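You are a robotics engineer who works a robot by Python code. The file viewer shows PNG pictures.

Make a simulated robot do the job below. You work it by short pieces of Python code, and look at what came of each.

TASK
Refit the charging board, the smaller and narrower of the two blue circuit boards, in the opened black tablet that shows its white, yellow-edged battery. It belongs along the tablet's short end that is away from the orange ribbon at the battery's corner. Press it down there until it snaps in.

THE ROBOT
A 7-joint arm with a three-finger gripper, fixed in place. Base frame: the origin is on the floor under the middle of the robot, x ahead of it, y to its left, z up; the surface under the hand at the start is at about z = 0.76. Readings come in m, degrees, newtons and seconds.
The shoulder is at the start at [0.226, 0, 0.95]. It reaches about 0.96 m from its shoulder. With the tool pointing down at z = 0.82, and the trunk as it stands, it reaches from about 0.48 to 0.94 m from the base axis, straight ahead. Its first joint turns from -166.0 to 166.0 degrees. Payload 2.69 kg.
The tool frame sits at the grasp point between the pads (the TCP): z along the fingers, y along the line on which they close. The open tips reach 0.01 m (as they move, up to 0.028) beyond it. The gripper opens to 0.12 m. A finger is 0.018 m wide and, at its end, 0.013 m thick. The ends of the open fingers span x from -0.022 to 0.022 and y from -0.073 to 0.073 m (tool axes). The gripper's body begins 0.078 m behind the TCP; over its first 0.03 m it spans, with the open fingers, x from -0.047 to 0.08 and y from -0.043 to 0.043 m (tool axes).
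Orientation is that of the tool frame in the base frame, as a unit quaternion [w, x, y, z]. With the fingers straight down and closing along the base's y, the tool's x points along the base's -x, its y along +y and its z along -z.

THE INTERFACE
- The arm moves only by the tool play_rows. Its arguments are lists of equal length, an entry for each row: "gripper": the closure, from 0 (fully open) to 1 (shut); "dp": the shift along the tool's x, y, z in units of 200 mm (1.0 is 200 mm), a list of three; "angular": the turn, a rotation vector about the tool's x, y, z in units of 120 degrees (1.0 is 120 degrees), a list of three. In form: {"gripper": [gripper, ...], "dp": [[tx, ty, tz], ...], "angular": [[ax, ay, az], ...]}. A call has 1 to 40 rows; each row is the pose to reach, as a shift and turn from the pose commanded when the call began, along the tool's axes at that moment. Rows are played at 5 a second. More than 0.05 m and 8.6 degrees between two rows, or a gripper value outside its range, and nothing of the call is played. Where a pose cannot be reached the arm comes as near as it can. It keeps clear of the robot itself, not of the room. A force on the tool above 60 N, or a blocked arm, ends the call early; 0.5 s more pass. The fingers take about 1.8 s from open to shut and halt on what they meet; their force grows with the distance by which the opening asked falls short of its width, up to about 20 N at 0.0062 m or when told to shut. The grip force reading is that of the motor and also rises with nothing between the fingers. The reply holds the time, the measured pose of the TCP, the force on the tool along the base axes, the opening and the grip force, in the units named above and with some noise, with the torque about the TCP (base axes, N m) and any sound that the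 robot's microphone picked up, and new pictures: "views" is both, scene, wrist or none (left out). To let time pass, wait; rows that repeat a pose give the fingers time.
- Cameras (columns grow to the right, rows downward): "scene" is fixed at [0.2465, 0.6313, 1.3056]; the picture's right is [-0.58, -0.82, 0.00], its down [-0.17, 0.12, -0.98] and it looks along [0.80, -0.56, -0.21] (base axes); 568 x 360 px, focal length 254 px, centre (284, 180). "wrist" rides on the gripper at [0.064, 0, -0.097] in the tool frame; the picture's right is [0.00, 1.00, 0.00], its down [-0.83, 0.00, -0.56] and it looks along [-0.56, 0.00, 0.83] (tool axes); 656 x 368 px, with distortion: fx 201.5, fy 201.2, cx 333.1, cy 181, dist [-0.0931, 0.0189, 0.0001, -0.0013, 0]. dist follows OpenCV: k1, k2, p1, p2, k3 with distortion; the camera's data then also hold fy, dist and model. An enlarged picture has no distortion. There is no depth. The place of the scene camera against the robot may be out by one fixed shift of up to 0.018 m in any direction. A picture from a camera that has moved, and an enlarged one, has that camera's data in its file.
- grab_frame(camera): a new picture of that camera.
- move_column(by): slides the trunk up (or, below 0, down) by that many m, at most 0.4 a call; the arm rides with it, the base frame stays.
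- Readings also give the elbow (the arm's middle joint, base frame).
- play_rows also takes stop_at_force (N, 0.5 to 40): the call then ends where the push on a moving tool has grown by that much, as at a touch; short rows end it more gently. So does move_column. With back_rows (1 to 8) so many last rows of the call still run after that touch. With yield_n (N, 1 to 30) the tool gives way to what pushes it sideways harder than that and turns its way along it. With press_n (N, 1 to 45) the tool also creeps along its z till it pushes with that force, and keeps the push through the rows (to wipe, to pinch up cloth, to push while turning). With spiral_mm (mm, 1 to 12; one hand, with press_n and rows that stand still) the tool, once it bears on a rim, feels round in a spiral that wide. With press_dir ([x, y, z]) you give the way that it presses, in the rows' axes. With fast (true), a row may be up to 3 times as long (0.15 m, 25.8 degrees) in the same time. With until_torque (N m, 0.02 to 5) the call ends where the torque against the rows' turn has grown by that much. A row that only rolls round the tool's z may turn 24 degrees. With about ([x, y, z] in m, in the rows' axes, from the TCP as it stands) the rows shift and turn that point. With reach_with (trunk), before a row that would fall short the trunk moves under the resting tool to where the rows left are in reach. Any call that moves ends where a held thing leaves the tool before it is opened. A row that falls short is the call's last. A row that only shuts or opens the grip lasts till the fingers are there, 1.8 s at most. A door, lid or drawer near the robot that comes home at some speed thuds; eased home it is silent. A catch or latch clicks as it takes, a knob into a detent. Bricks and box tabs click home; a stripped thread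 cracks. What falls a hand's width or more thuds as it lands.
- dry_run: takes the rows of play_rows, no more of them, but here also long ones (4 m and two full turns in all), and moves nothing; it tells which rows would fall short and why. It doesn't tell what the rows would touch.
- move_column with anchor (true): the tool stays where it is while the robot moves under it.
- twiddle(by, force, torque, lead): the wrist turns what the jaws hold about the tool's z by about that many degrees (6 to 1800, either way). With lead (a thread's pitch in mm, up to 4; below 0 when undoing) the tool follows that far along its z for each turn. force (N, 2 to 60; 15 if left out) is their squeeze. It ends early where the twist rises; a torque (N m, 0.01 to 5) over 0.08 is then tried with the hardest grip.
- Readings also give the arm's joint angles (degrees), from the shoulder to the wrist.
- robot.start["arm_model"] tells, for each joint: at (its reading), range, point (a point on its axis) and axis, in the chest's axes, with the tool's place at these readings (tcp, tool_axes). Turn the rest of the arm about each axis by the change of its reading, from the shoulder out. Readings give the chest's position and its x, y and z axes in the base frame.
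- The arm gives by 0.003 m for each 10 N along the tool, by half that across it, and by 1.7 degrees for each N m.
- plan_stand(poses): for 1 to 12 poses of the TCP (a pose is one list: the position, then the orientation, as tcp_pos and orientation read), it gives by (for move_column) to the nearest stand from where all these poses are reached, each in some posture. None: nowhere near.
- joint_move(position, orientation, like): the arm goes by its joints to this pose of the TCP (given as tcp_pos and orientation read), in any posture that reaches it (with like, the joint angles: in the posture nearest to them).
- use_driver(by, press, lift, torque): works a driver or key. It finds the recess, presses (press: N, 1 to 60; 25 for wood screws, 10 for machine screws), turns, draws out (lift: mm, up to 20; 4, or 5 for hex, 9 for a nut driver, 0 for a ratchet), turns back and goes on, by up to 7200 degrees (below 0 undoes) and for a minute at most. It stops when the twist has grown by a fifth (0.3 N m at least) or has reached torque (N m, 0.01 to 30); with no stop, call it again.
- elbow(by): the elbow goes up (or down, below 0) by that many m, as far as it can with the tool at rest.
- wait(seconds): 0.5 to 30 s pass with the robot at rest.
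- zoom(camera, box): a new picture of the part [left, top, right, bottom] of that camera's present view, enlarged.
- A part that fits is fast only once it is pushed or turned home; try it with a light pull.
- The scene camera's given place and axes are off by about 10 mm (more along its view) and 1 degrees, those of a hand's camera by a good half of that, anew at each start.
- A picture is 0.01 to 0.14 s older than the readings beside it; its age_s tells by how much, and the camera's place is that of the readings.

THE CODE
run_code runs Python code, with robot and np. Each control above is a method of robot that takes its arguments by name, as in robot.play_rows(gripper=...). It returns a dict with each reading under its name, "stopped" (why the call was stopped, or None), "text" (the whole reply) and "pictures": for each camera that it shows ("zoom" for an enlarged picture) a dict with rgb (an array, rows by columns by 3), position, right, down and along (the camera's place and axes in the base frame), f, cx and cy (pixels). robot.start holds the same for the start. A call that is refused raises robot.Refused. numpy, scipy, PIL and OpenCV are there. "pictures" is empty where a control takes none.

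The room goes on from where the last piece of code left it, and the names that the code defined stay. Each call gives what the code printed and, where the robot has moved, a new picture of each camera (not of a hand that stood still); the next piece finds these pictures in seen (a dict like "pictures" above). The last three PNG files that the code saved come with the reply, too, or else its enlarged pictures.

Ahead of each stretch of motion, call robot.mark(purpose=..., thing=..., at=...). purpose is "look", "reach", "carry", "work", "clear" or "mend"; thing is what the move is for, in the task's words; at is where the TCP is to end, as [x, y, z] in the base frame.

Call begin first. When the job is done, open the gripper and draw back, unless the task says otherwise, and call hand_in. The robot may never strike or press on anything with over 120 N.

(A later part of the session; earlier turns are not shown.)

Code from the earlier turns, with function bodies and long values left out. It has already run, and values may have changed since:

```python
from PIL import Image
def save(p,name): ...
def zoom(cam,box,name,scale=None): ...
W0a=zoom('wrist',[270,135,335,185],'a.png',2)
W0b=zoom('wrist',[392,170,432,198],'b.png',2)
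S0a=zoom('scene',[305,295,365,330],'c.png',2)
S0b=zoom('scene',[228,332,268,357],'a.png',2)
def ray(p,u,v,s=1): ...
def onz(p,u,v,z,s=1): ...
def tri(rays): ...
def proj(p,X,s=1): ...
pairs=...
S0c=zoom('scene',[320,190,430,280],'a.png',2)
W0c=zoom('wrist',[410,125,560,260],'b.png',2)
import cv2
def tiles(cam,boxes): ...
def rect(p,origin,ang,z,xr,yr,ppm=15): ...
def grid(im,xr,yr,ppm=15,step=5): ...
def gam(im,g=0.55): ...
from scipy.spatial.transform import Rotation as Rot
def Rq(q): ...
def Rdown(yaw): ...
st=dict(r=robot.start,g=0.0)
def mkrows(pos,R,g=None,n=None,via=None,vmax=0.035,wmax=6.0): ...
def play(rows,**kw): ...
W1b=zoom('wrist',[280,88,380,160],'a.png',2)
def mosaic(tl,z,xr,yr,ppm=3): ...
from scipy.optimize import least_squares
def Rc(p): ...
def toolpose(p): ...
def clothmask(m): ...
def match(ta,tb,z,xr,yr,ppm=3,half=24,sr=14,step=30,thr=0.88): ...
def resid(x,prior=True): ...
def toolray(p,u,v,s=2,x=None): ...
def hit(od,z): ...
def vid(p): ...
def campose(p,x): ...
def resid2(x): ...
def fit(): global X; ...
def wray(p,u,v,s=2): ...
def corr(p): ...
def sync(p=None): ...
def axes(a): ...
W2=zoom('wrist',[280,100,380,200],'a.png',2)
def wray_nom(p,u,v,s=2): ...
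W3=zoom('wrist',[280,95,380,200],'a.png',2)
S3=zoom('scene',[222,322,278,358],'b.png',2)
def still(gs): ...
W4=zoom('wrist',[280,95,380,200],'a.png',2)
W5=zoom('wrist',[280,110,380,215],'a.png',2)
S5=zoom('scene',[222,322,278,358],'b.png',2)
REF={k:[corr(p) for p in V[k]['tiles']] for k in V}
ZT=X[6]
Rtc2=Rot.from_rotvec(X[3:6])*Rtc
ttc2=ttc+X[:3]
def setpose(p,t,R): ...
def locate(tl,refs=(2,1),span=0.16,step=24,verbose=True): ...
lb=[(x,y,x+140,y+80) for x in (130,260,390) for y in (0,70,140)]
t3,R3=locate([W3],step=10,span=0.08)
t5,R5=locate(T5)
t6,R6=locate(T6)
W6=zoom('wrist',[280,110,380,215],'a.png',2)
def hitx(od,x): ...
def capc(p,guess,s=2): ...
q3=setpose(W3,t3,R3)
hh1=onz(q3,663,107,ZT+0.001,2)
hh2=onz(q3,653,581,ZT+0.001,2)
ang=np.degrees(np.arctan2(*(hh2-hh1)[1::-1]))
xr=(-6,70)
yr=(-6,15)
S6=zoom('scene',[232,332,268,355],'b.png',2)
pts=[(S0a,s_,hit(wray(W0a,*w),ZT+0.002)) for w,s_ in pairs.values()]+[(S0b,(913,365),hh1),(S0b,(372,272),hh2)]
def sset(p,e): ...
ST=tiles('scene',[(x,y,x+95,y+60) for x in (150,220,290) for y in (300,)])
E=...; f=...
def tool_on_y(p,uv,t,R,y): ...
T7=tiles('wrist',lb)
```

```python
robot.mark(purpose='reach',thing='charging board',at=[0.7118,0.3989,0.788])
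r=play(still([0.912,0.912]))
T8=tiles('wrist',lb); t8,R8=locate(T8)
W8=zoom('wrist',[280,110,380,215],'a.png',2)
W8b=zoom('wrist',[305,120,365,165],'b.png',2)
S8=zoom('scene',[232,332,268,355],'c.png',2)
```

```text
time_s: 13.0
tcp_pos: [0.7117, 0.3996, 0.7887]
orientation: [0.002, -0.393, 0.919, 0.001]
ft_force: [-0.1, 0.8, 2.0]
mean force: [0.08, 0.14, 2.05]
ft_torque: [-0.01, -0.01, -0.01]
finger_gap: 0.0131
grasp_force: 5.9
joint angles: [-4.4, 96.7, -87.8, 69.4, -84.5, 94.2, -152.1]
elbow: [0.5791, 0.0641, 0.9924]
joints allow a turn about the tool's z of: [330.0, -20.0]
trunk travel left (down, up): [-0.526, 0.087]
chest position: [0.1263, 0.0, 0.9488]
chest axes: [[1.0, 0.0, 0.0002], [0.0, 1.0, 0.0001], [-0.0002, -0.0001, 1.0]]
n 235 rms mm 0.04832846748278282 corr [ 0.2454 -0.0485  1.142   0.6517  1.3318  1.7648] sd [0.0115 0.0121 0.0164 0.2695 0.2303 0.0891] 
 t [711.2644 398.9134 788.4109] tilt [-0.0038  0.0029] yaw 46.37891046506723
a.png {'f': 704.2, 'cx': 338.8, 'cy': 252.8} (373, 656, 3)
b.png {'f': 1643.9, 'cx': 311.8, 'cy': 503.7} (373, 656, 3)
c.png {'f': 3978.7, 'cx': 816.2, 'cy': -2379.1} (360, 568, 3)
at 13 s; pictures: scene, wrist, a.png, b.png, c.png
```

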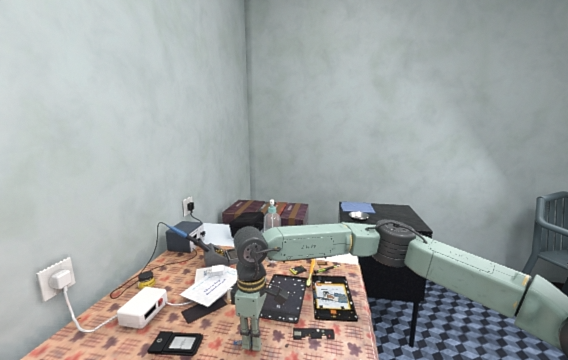

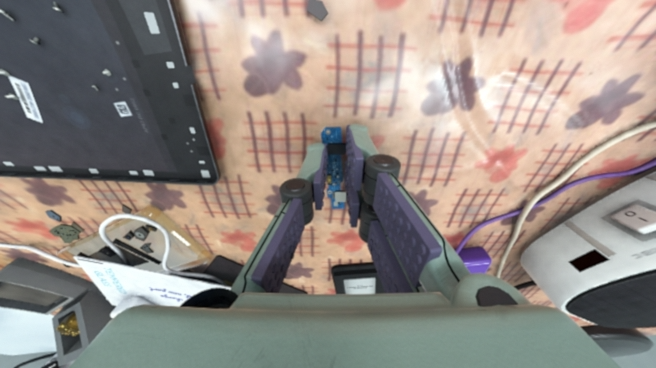

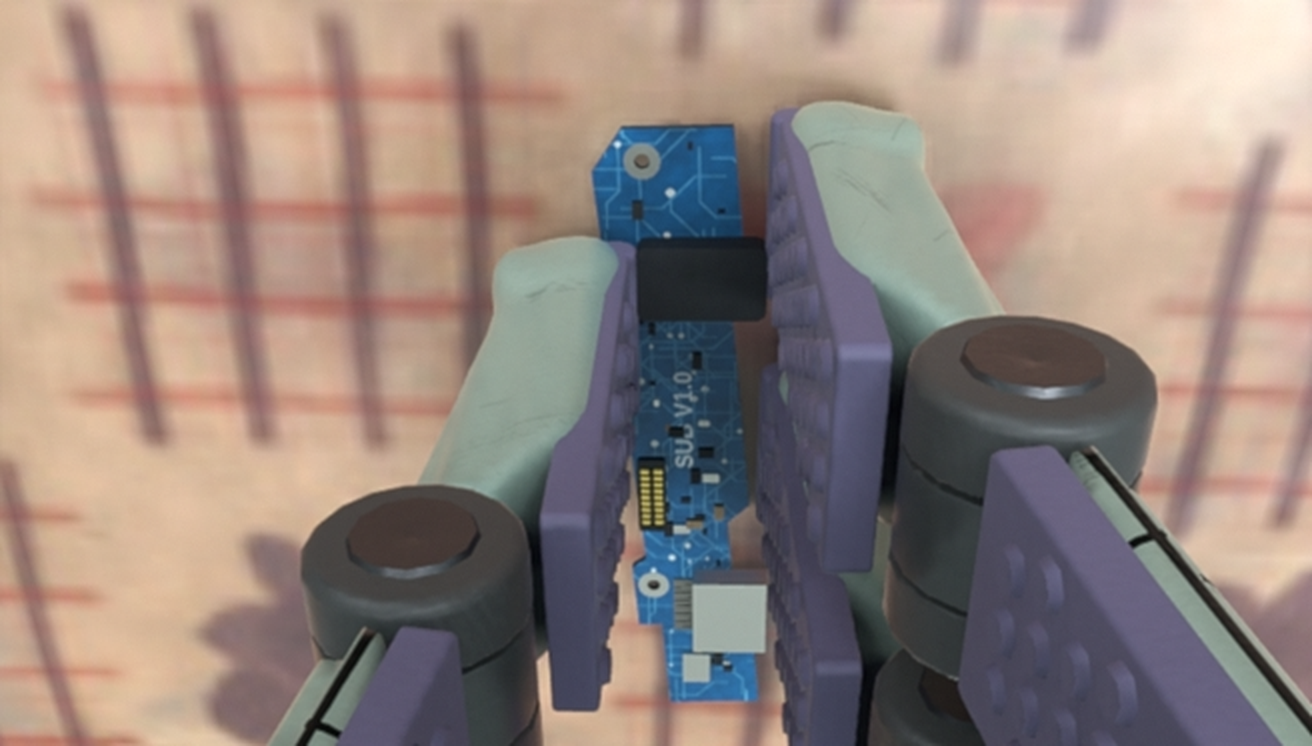

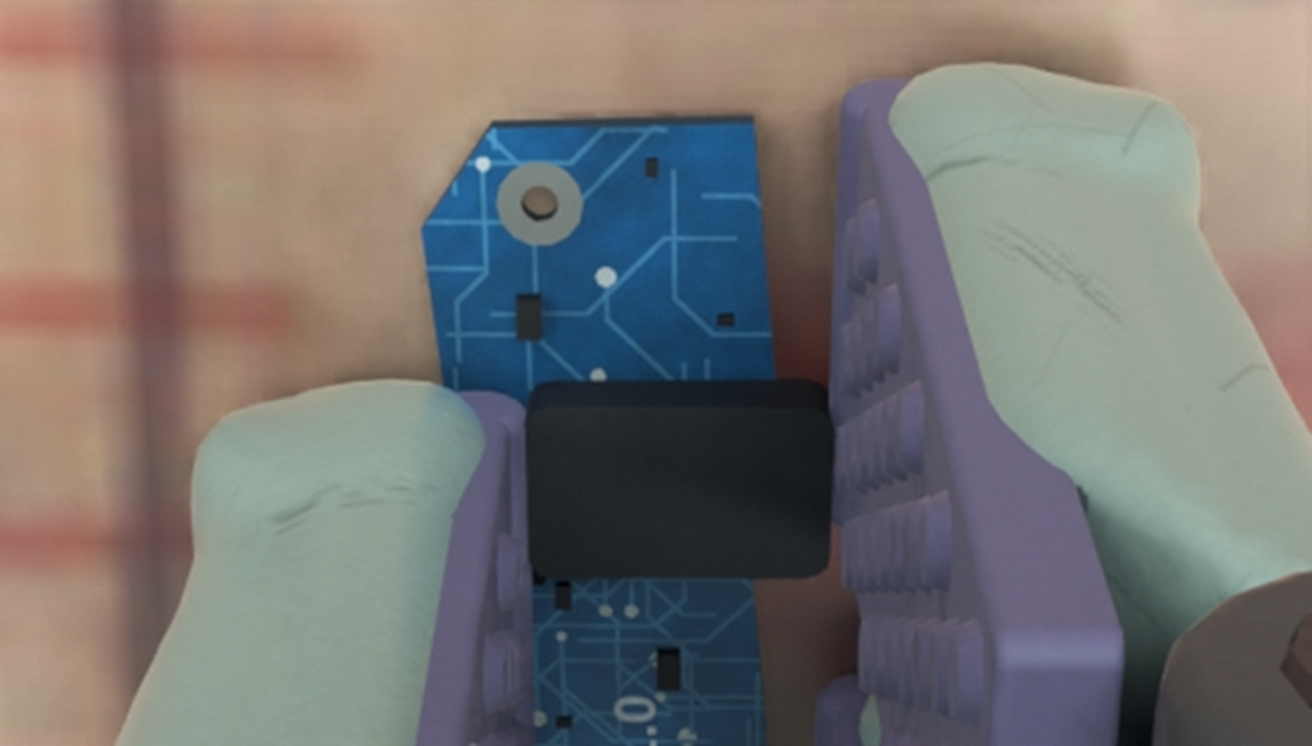

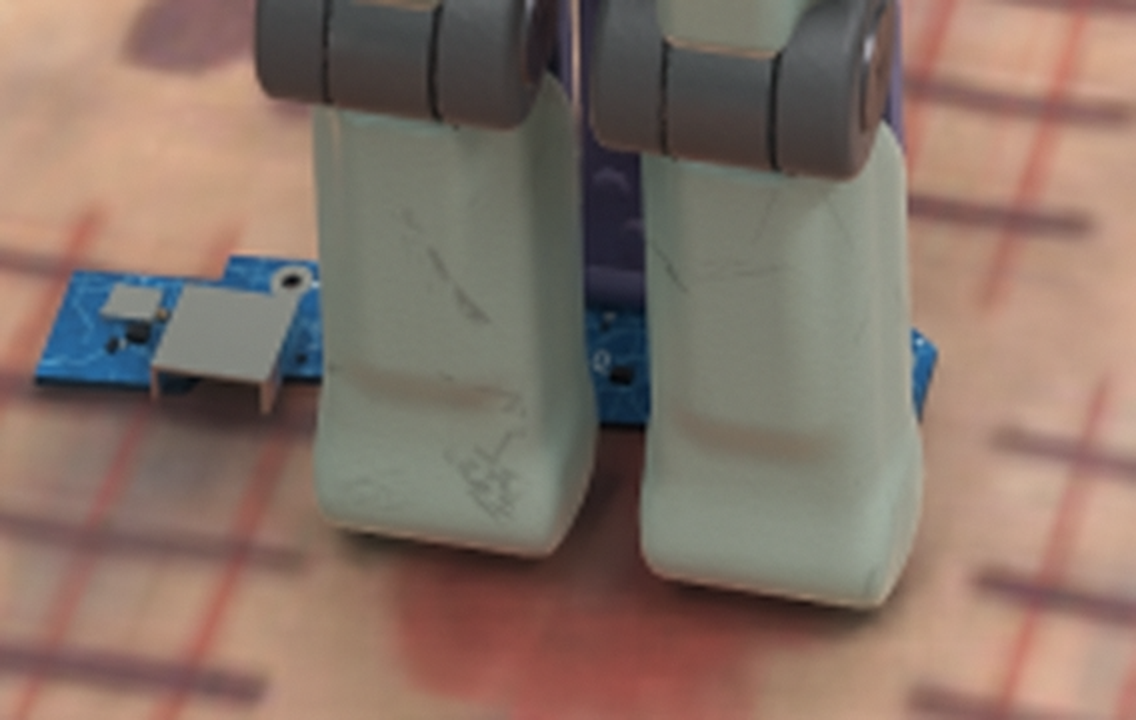

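```python
q8=setpose(W8,t8,R8)
b1=R8.inv().apply(onz(q8,642,160,ZT+0.001,2)-t8); b2=R8.inv().apply(onz(q8,654,584,ZT+0.001,2)-t8); print(b1*1000,b2*1000,np.linalg.norm(b1-b2))
A=hit(wray(W0a,440,247),ZT+0.002);B=hit(wray(W0a,734,439),ZT+0.002)
for k,(w,s_) in pairs.items(): print(k,tri([wray(W0a,*w),ray(sset(S0a,E),*s_,2)]))
def yawof(R): m=R.as_matrix(); return np.degrees(np.arctan2(-m[1,0],-m[0,0]))
def place_pose(A,B,b1,b2):
    d=Rdown(0).apply(b2-b1); yaw=np.degrees(np.arctan2(*(B-A)[1::-1])-np.arctan2(d[1],d[0]))
    R=Rdown(yaw); return (A+B)/2-R.apply((b1+b2)/2),yaw
tp,yaw=place_pose(A,B,b1,b2); print(tp,yaw)
def setcur(t,R):
    q=R.as_quat(); st['r']=dict(st['r']); st['r']['tcp_pos']=t; st['r']['orientation']=[q[3],q[0],q[1],q[2]]
setcur(t8,R8)
tgt=np.array([tp[0],tp[1],0.835])
rows=mkrows(tgt,Rdown(yaw),via=[t8+[0,0,0.085],tgt+[0.01,0.04,0.015]],n=16)
print(np.array(rows['dp'])*200)
robot.mark(purpose='carry',thing='charging board',at=[tp[0],tp[1],0.795])
r=play(rows)
W9=zoom('wrist',[280,95,380,215],'a.png',2)
S9=zoom('scene',[305,280,365,330],'b.png',2)
```

```text
[16.7788 -5.7013 27.8962] [-32.4574  -4.9769  28.0832] 0.04924195369648204
A (array([0.6403, 0.1367, 0.7621]), [np.float64(0.00010580417875855823), np.float64(0.00010580417875835071)])
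B (array([0.6706, 0.1756, 0.7622]), [np.float64(9.719908270844985e-05), np.float64(9.719908270842221e-05)])
C (array([0.6871, 0.2087, 0.7623]), [np.float64(0.0001336068008905641), np.float64(0.00013360680089046767)])
D (array([0.6498, 0.1166, 0.7623]), [np.float64(4.7323252882452873e-05), np.float64(4.7323252882366984e-05)])
E (array([0.6642, 0.1509, 0.7622]), [np.float64(7.86609635429644e-05), np.float64(7.866096354281161e-05)])
F (array([0.6726, 0.162 , 0.7622]), [np.float64(0.00010023613258411431), np.float64(0.00010023613258431054)])
[0.6468 0.1533 0.7894] 51.25824632939085
[[   0.0807   -0.0418   -3.1809]
 [   1.3326   -0.7228  -12.0459]
 [   6.449    -3.5256  -24.6737]
 [  17.5853   -9.6398  -37.4794]
 [  34.0703  -18.7009  -47.6745]
 [  54.0817  -29.7096  -54.7667]
 [  76.162   -41.8658  -59.1787]
 [  99.2225  -54.5718  -61.4198]
 [ 122.3592  -67.3315  -61.9355]
 [ 144.7569  -79.6976  -61.1102]
 [ 165.6451  -91.2471  -59.2882]
 [ 184.2785 -101.5703  -56.7934]
 [ 199.9273 -110.2645  -53.9486]
 [ 211.8767 -116.9324  -51.112 ]
 [ 219.4486 -121.1862  -48.7784]
 [ 222.0774 -122.6743  -47.7767]]
time_s: 16.5
tcp_pos: [0.6465, 0.1535, 0.8345]
orientation: [0.0, -0.434, 0.901, -0.001]
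ft_force: [-1.0, -0.6, -0.1]
ft_torque: [0.02, 0.0, 0.02]
finger_gap: 0.0131
grasp_force: 6.1
joint angles: [36.4, 98.0, -77.3, 111.3, -77.8, 98.8, -154.7]
elbow: [0.5323, -0.1821, 1.007]
joints allow a turn about the tool's z of: [330.0, -20.0]
trunk travel left (down, up): [-0.526, 0.087]
chest position: [0.1264, 0.0, 0.9487]
chest axes: [[1.0, 0.0, 0.0], [0.0, 1.0, 0.0001], [0.0, -0.0001, 1.0]]
a.png {'f': 613.6, 'cx': 337.4, 'cy': 268.3} (373, 656, 3)
b.png {'f': 1830.2, 'cx': -83.2, 'cy': -720.0} (360, 568, 3)
at 17 s; pictures: scene, wrist, a.png, b.png
```

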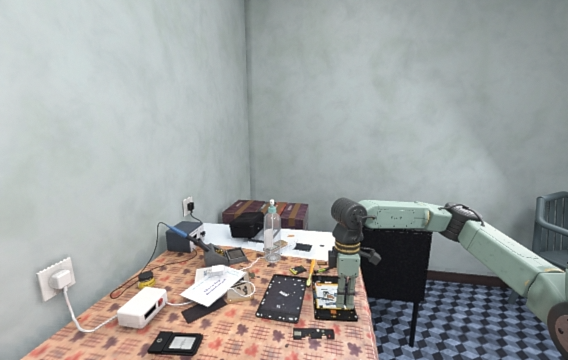

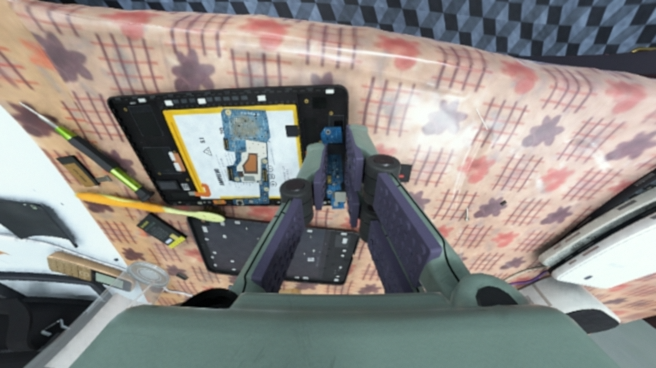

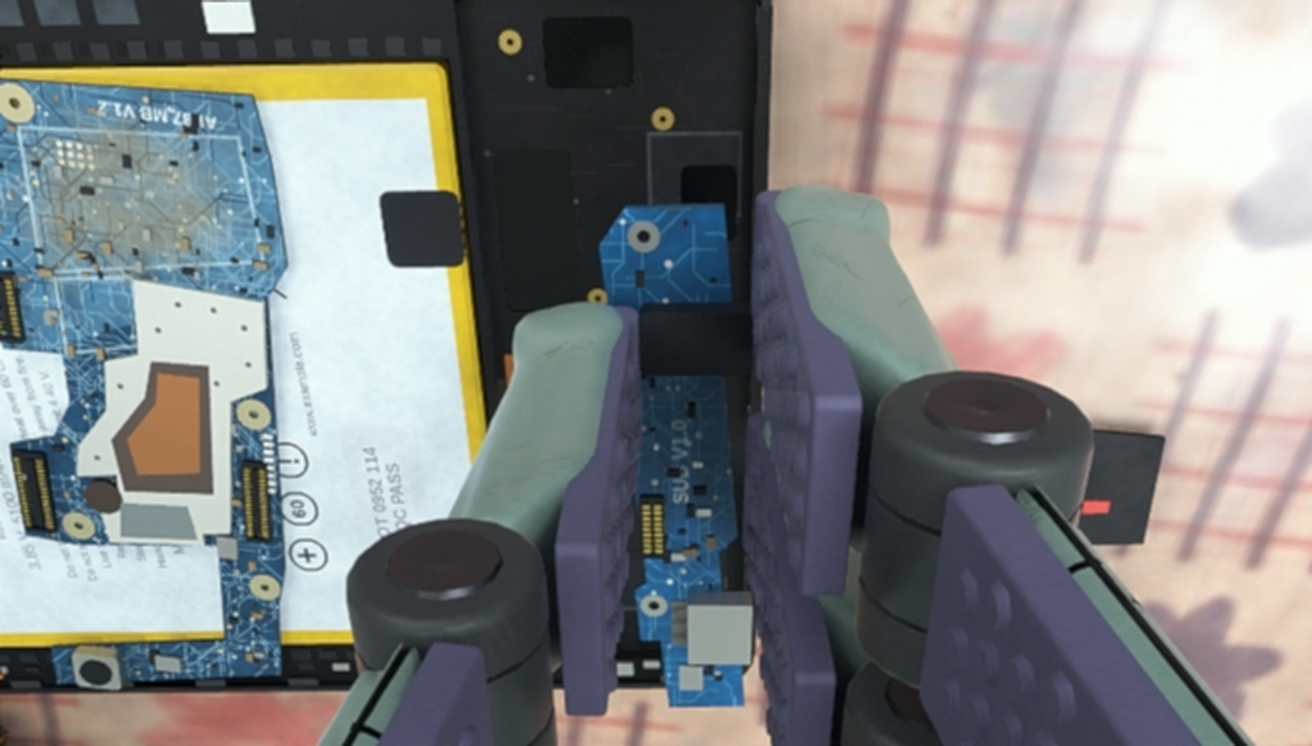

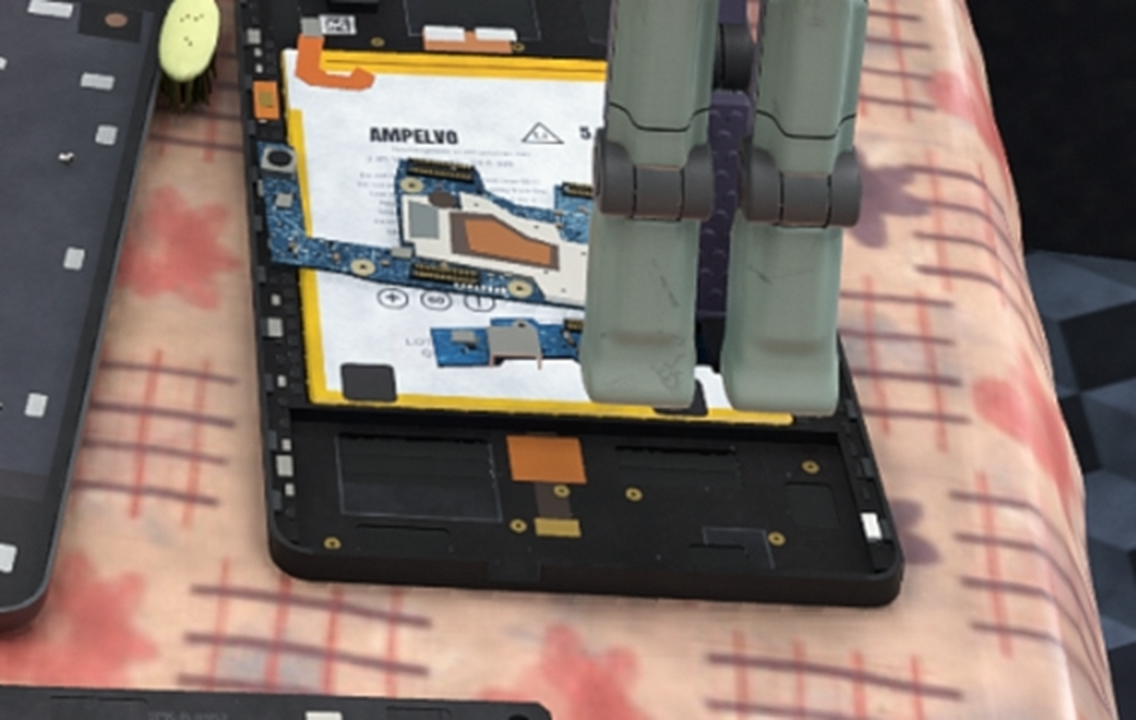

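```python
lb2=[(x,y,x+140,y+80) for x in (0,130,260,390) for y in (30,100,170,230)]
T9=tiles('wrist',lb2)
def locate(tl,refs=(0,),span=0.22,step=20,verbose=True):
    t0,R0=toolpose(tl[0]); t,R=t0,R0
    for it in range(2):
        cur=[setpose(p,t,R) for p in tl]; Pw=[];D=[]
        for k in refs:
            try: m=match(REF[k],cur,ZT,(t[0]-span,t[0]+span),(t[1]-span,t[1]+span),step=step)
            except Exception as e: continue
            Pw.append(m['raw'][:,0]);D.append(m['db'])
        Pw=np.vstack(Pw);D=np.vstack(D)
        keep=(Pw-A)@axes(52)[0]>-0.04; Pw=Pw[keep];D=D[keep]
        def f(e):
            tt=t0+e[:3];RR=Rot.from_rotvec(e[3:])*R0; o=tt+RR.apply(ttc2); d=(RR*Rtc2).apply(D)
            Q=o+d*((ZT-o[2])/d[:,2])[:,None]
            return np.r_[((Q-Pw)[:,:2]/0.0001).ravel(),e[:3]/0.002,e[3:]/0.003]
        s=least_squares(f,np.zeros(6),loss='soft_l1',x_scale=0.001); t=t0+s.x[:3]; R=Rot.from_rotvec(s.x[3:])*R0
    if verbose: print('n',len(Pw),'rms mm',np.std(s.fun[:-6])*0.1,'corr',s.x*1000,'\n t',t*1000,'tilt',R.as_matrix()[2,:2],'yaw',yawof(R))
    return t,R
t9,R9=locate(T9)
W9a=zoom('wrist',[295,82,365,140],'a.png',2)
W9b=zoom('wrist',[310,175,365,212],'b.png',2)
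S9a=zoom('scene',[318,298,360,324],'c.png',2)
for p,n in((W9a,'a.png'),(S9a,'c.png')): Image.fromarray(gam(p['rgb'],0.6)).resize((p['rgb'].shape[1]*2,p['rgb'].shape[0]*2),Image.LANCZOS).save(n)
```

```text
n 193 rms mm 0.08316724904340352 corr [ 0.4866  0.5742 -0.573  -0.6951  1.5578  0.442 ] 
 t [647.8548 153.2239 834.086 ] tilt [0.0022 0.0006] yaw 51.386490063354614
a.png {'f': 1242.9, 'cx': 347.1, 'cy': 627.3} (373, 656, 3)
b.png {'f': 2020.4, 'cx': 283.4, 'cy': 60.5} (373, 656, 3)
c.png {'f': 3437.7, 'cx': -459.8, 'cy': -1591.6} (360, 568, 3)
at 17 s; pictures: b.png, a.png, c.png
```

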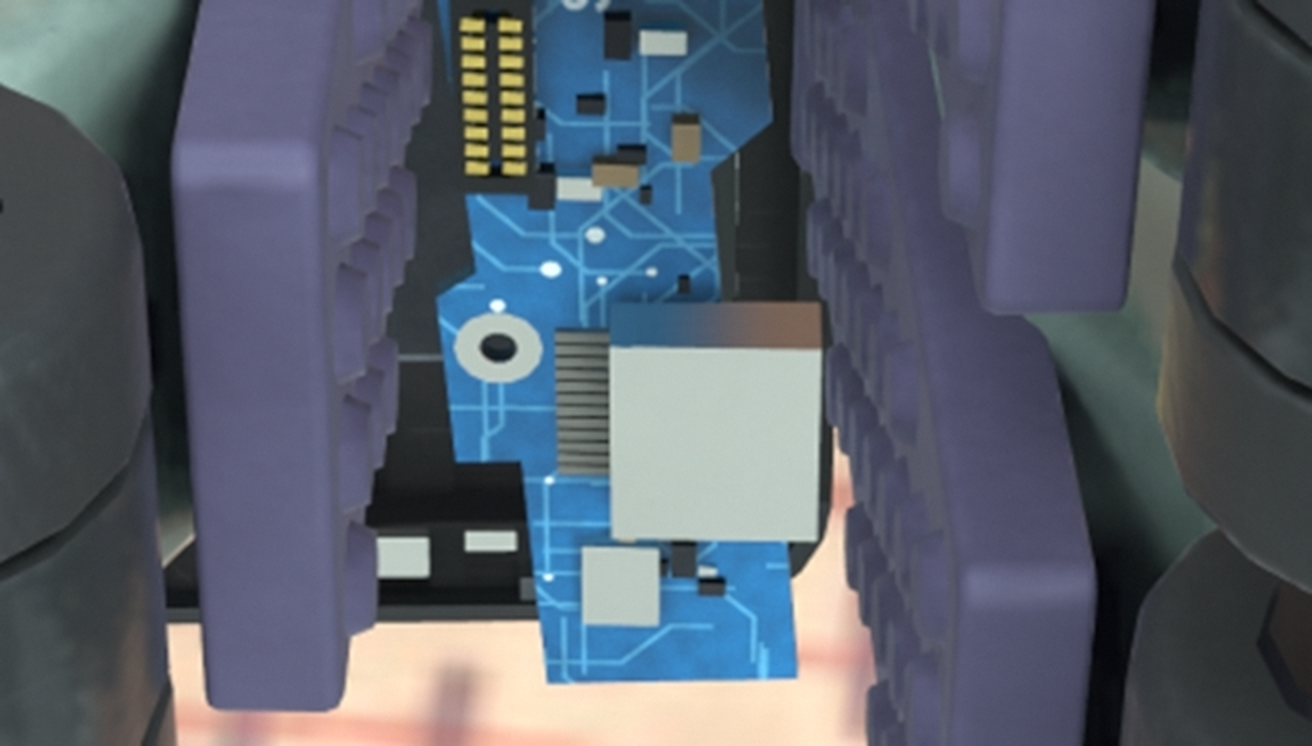

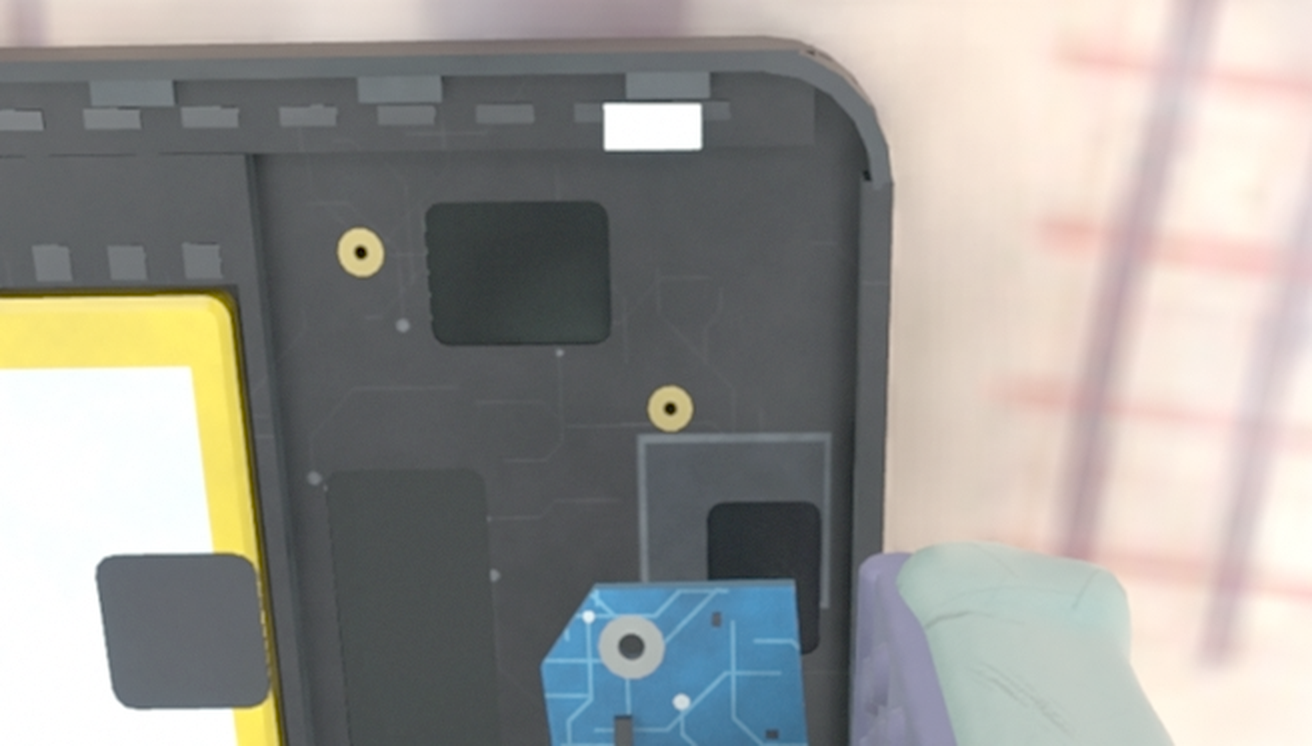

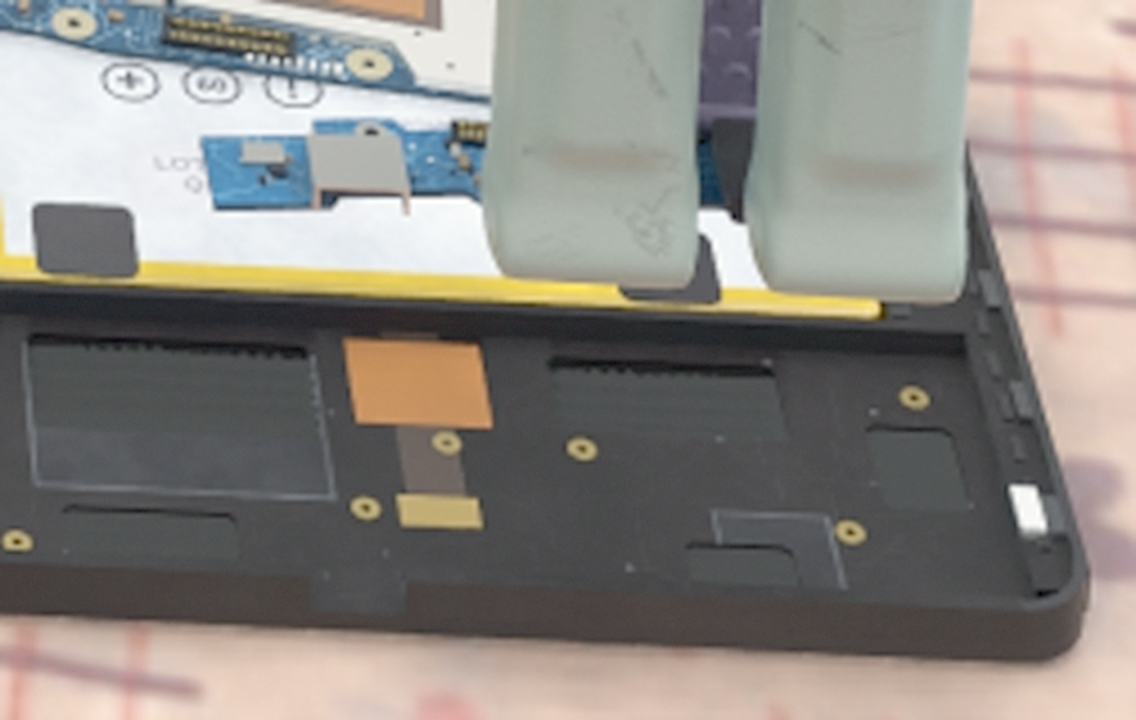

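```python
q9a=setpose(W9a,t9,R9); q9b=setpose(W9b,t9,R9); s9=sset(S9a,E)
A,e=tri([wray(W0a,440,247),ray(s9,850,532,2),ray(q9a,670,408,2)]); print('A',A*1000,e, onz(q9a,670,408,A[2],2)*1000)
Dd,e=tri([wray(W0a,305,308),ray(s9,914,398,2),ray(q9a,360.5,252,2)]); print('D',Dd*1000,e, onz(q9a,360.5,252,Dd[2],2)*1000)
B,e=tri([wray(W0a,734,439),ray(s9,366,508,2)]); print('B',B*1000,e,np.linalg.norm(A-B))
angT=np.degrees(np.arctan2(*(B-A)[1::-1])); print(angT)
H2,e=tri([ray(q9b,498,347,2),ray(s9,371,130,2)]); print('h2 in tool',R9.inv().apply(H2-t9)*1000,e,b2*1000)
print(hit(toolray(W9a,631.5,646),b1[2])*1000,b1*1000,hit(toolray(W9b,498,347),b2[2])*1000)
for nm,w,s_ in [('end inner',(548,682),(201,138)),('end outer',(797,677),(213,205)),('usb fr r',(821,348),(409,194)),('usb fr l',(817,540),(315,189)),('usb back l',(612,538),(307,134))]:
    P,e=tri([ray(q9b,*w,2),ray(s9,*s_,2)]); print(nm,R9.inv().apply(P-t9)*1000,e[0]*1000)
xr=(-28,72);yr=(-8,20)
ims=[]
for p in (corr(W0a),s9,q9a):
    ims.append(grid(gam(rect(p,A,angT,A[2]+0.0035,xr,yr,13),0.5),xr,yr,13))
Image.fromarray(np.vstack(ims)).save('a.png')
```

```text
A [640.1695 136.8603 762.458 ] [np.float64(8.74579781999597e-05), np.float64(0.00011746279223652811), np.float64(4.288104004135127e-05)] [640.1944 136.8969 762.458 ]
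D [649.6804 116.6187 762.3924] [np.float64(9.280153054777621e-05), np.float64(0.0001619656481762418), np.float64(7.72247897736478e-05)] [649.7414 116.6692 762.3924]
B [670.4528 175.6531 762.3585] [np.float64(0.0001005181667980718), np.float64(0.00010051816679826512)] 0.04921346151416019
52.022903647630855
h2 in tool [-32.5892  -4.9795  28.1455] [np.float64(1.1507952037705927e-05), np.float64(1.1507952037711582e-05)] [-32.4574  -4.9769  28.0832]
[16.6873 -5.6762 27.8962] [16.7788 -5.7013 27.8962] [-32.5514  -4.9845  28.0832]
end inner [-50.0249  -2.9653  28.4256] 0.1580660060676914
end outer [-49.5469   7.3298  28.1645] 0.07575386683368458
usb fr r [-30.2942   7.5608  25.4017] 0.21071423872335987
usb fr l [-39.637    7.7418  25.2451] 0.22100362311942268
usb back l [-39.6755  -0.3827  25.2998] 0.18090174684998028
at 17 s; pictures: a.png
```

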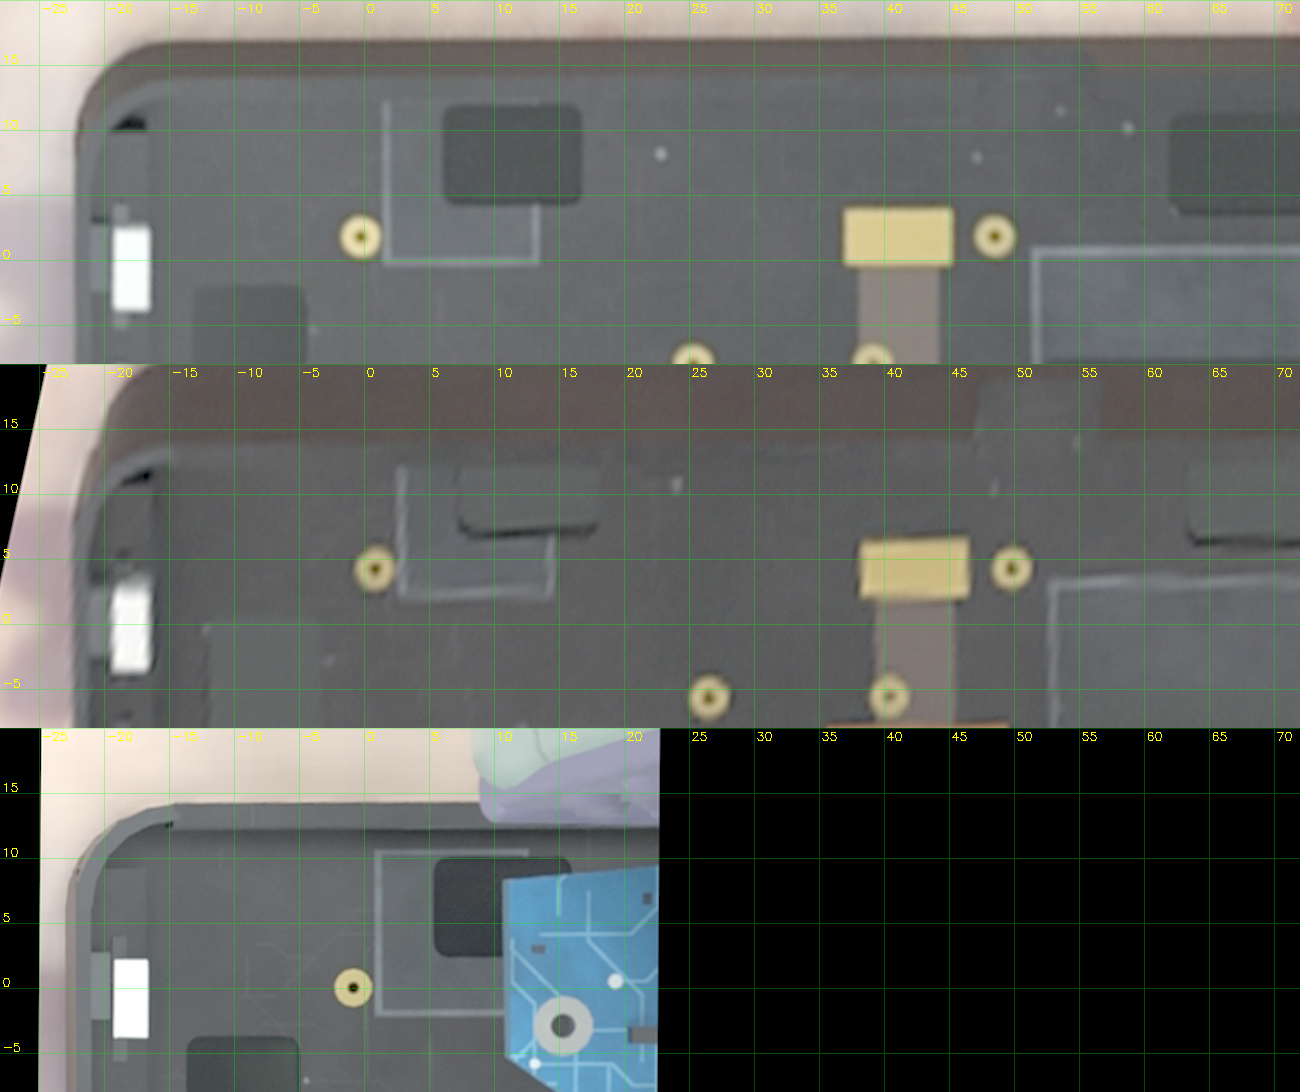

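```python
b1=np.array([16.69,-5.68,27.9])/1000; b2=np.array([-32.57,-4.98,28.12])/1000
exT,eyT=axes(angT)
def inT(P): return np.array([(P-A)@exT,(P-A)@eyT,P[2]-A[2]])*1000
tp,yaw=place_pose(A-0.0004*eyT,B-0.0004*eyT,b1,b2); print(tp,yaw)
setcur(t9,R9)
r=play(mkrows([tp[0],tp[1],0.7975],Rdown(yaw),n=6))
T10=tiles('wrist',lb2); t10,R10=locate(T10)
print(inT(t10+R10.apply(b1)),inT(t10+R10.apply(b2)))
W10=zoom('wrist',[295,100,375,212],'a.png',2)
W10a=zoom('wrist',[300,100,360,150],'b.png',2)
S10=zoom('scene',[318,300,360,326],'c.png',2)
def gsave(p,n,g=0.6): Image.fromarray(gam(p['rgb'],g)).resize((p['rgb'].shape[1]*2,p['rgb'].shape[0]*2),Image.LANCZOS).save(n)
gsave(W10,'a.png');gsave(W10a,'b.png');gsave(S10,'c.png')
```

```text
[0.6465 0.1532 0.7904] 51.20876750591243
time_s: 18.2
tcp_pos: [0.6452, 0.1541, 0.7969]
orientation: [0.001, -0.432, 0.902, 0.0]
ft_force: [-0.4, 0.5, 0.4]
ft_torque: [-0.01, 0.0, -0.03]
finger_gap: 0.0131
grasp_force: 6.0
joint angles: [36.9, 95.5, -80.9, 113.4, -81.4, 96.0, -153.8]
elbow: [0.532, -0.1874, 0.9901]
joints allow a turn about the tool's z of: [330.0, -10.0]
trunk travel left (down, up): [-0.526, 0.087]
chest position: [0.1264, 0.0001, 0.9488]
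chest axes: [[1.0, 0.0, 0.0], [0.0, 1.0, 0.0], [0.0, 0.0, 1.0]]
n 135 rms mm 0.05412490799258281 corr [ 1.9221 -1.049   0.0661 -1.5201 -0.0675 -0.4379] 
 t [646.0088 153.6591 797.5387] tilt [-0.0016 -0.0005] yaw 51.146585553035344
[0.1033 0.2943 7.1578] [49.3685  0.2407  7.0142]
a.png {'f': 659.4, 'cx': 321.3, 'cy': 270.7} (373, 656, 3)
b.png {'f': 1462.3, 'cx': 350.5, 'cy': 599.0} (373, 656, 3)
c.png {'f': 3437.7, 'cx': -459.8, 'cy': -1618.7} (360, 568, 3)
at 18 s; pictures: scene, wrist, a.png, b.png, c.png
```

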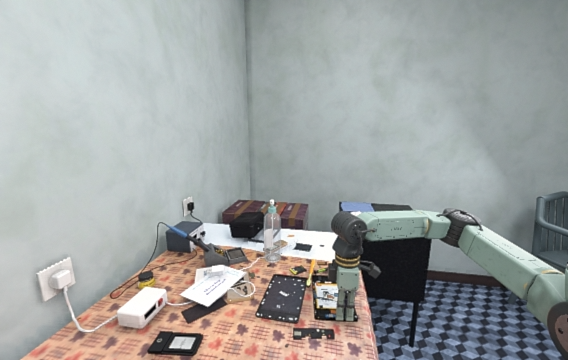

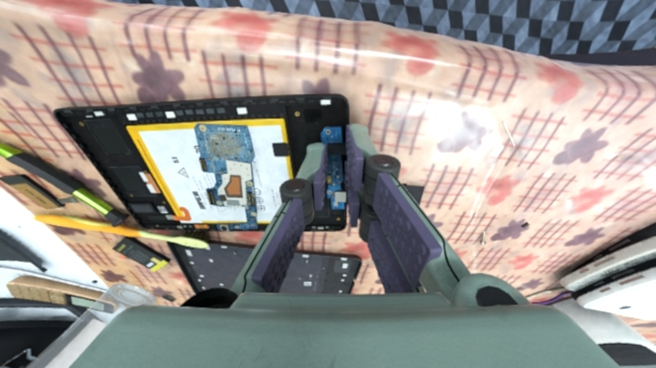

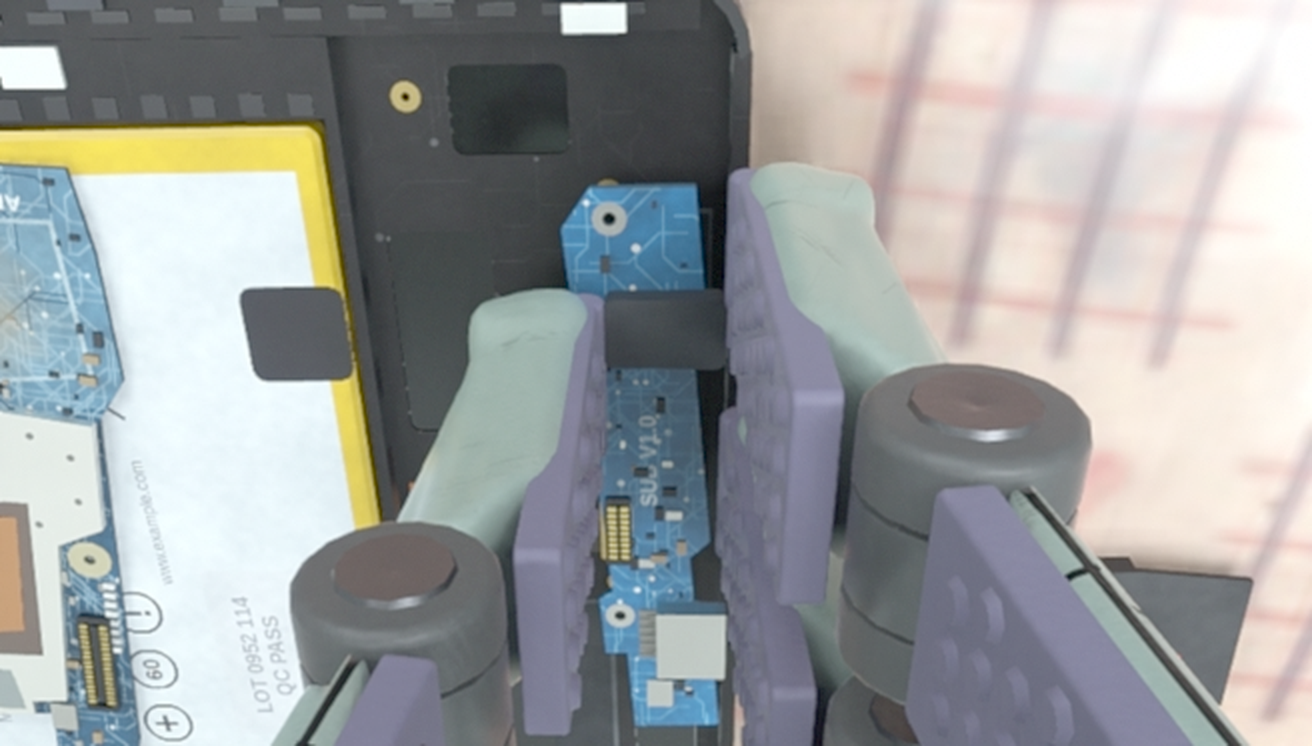

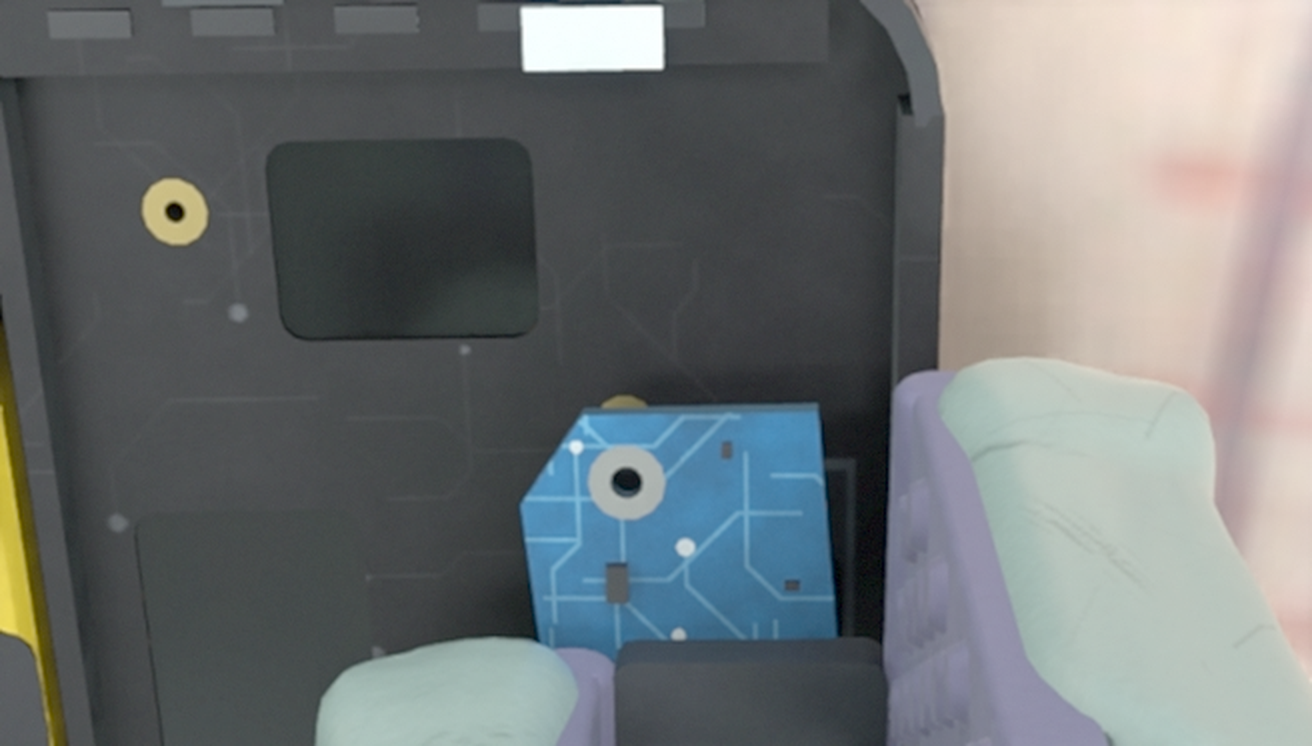

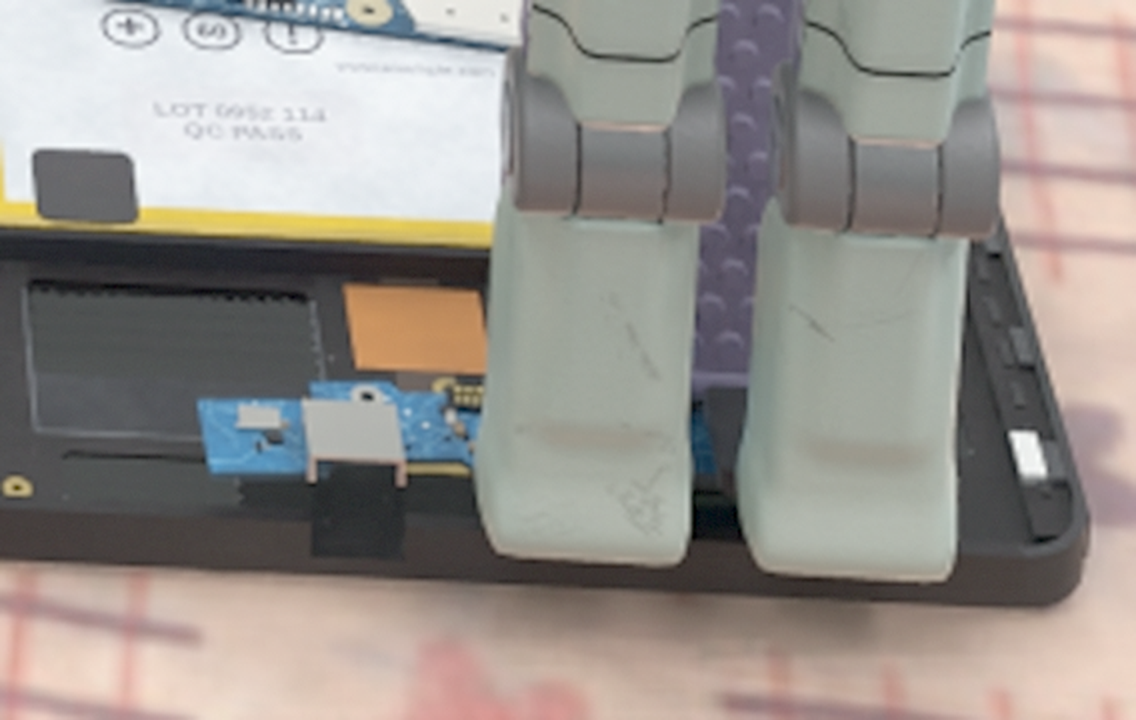

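```python
q=setpose(W10a,t10,R10); print(inT(onz(q,175,211.5,Dd[2],2)),inT(Dd), hit(toolray(W10a,626.5,482),b1[2])*1000)
def relrows(R,ds,gs=None):
    return dict(gripper=list(gs) if gs is not None else [st['g']]*len(ds),dp=[(R.inv().apply(d)/0.2).tolist() for d in ds],angular=[[0,0,0]]*len(ds))
lat=-0.00065*eyT-0.0001*exT; ez=np.array([0,0,1.])
r=play(relrows(R10,[lat-ez*z/1000 for z in (0.8,1.8,2.8,3.6,4.2,4.8,5.4,6.0)]),stop_at_force=2)
T11=tiles('wrist',lb2); t11,R11=locate(T11)
print(inT(t11+R11.apply(b1)),inT(t11+R11.apply(b2)))
W11=zoom('wrist',[295,100,375,212],'a.png',2)
W11a=zoom('wrist',[300,100,360,150],'b.png',2)
S11=zoom('scene',[318,300,360,326],'c.png',2)
gsave(W11,'a.png');gsave(W11a,'b.png');gsave(S11,'c.png')
```

```text
[-10.0602 -19.9508  -0.0656] [-10.1031 -19.9527  -0.0656] [16.6699 -5.7042 27.9   ]
time_s: 19.9
tcp_pos: [0.6462, 0.1546, 0.7937]
orientation: [0.0, -0.432, 0.902, 0.001]
ft_force: [-0.8, -0.6, 0.3]
ft_torque: [-0.01, 0.0, -0.02]
finger_gap: 0.0131
grasp_force: 5.9
joint angles: [37.0, 95.2, -81.2, 113.4, -81.7, 95.9, -154.0]
elbow: [0.5322, -0.1863, 0.9892]
joints allow a turn about the tool's z of: [330.0, -10.0]
trunk travel left (down, up): [-0.526, 0.087]
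chest position: [0.1264, 0.0001, 0.9487]
chest axes: [[1.0, 0.0, 0.0], [0.0, 1.0, 0.0], [0.0, 0.0, 1.0]]
stopped in row 6: the force on the tool changed by as much as was asked; the commanded pose now lies on the row's line, as far along as the tool got
n 87 rms mm 0.0598657422712226 corr [ 1.3688 -0.3597  0.9904  0.3686  0.431   1.7535] 
 t [646.7593 152.8784 794.5676] tilt [-0.0012 -0.0001] yaw 51.14322385694567
[-0.0598 -0.7634  4.1896] [49.2054 -0.8198  4.0297]
a.png {'f': 659.4, 'cx': 321.3, 'cy': 270.7} (373, 656, 3)
b.png {'f': 1462.3, 'cx': 350.5, 'cy': 599.0} (373, 656, 3)
c.png {'f': 3437.7, 'cx': -459.8, 'cy': -1618.7} (360, 568, 3)
at 20 s; pictures: scene, wrist, a.png, b.png, c.png
```

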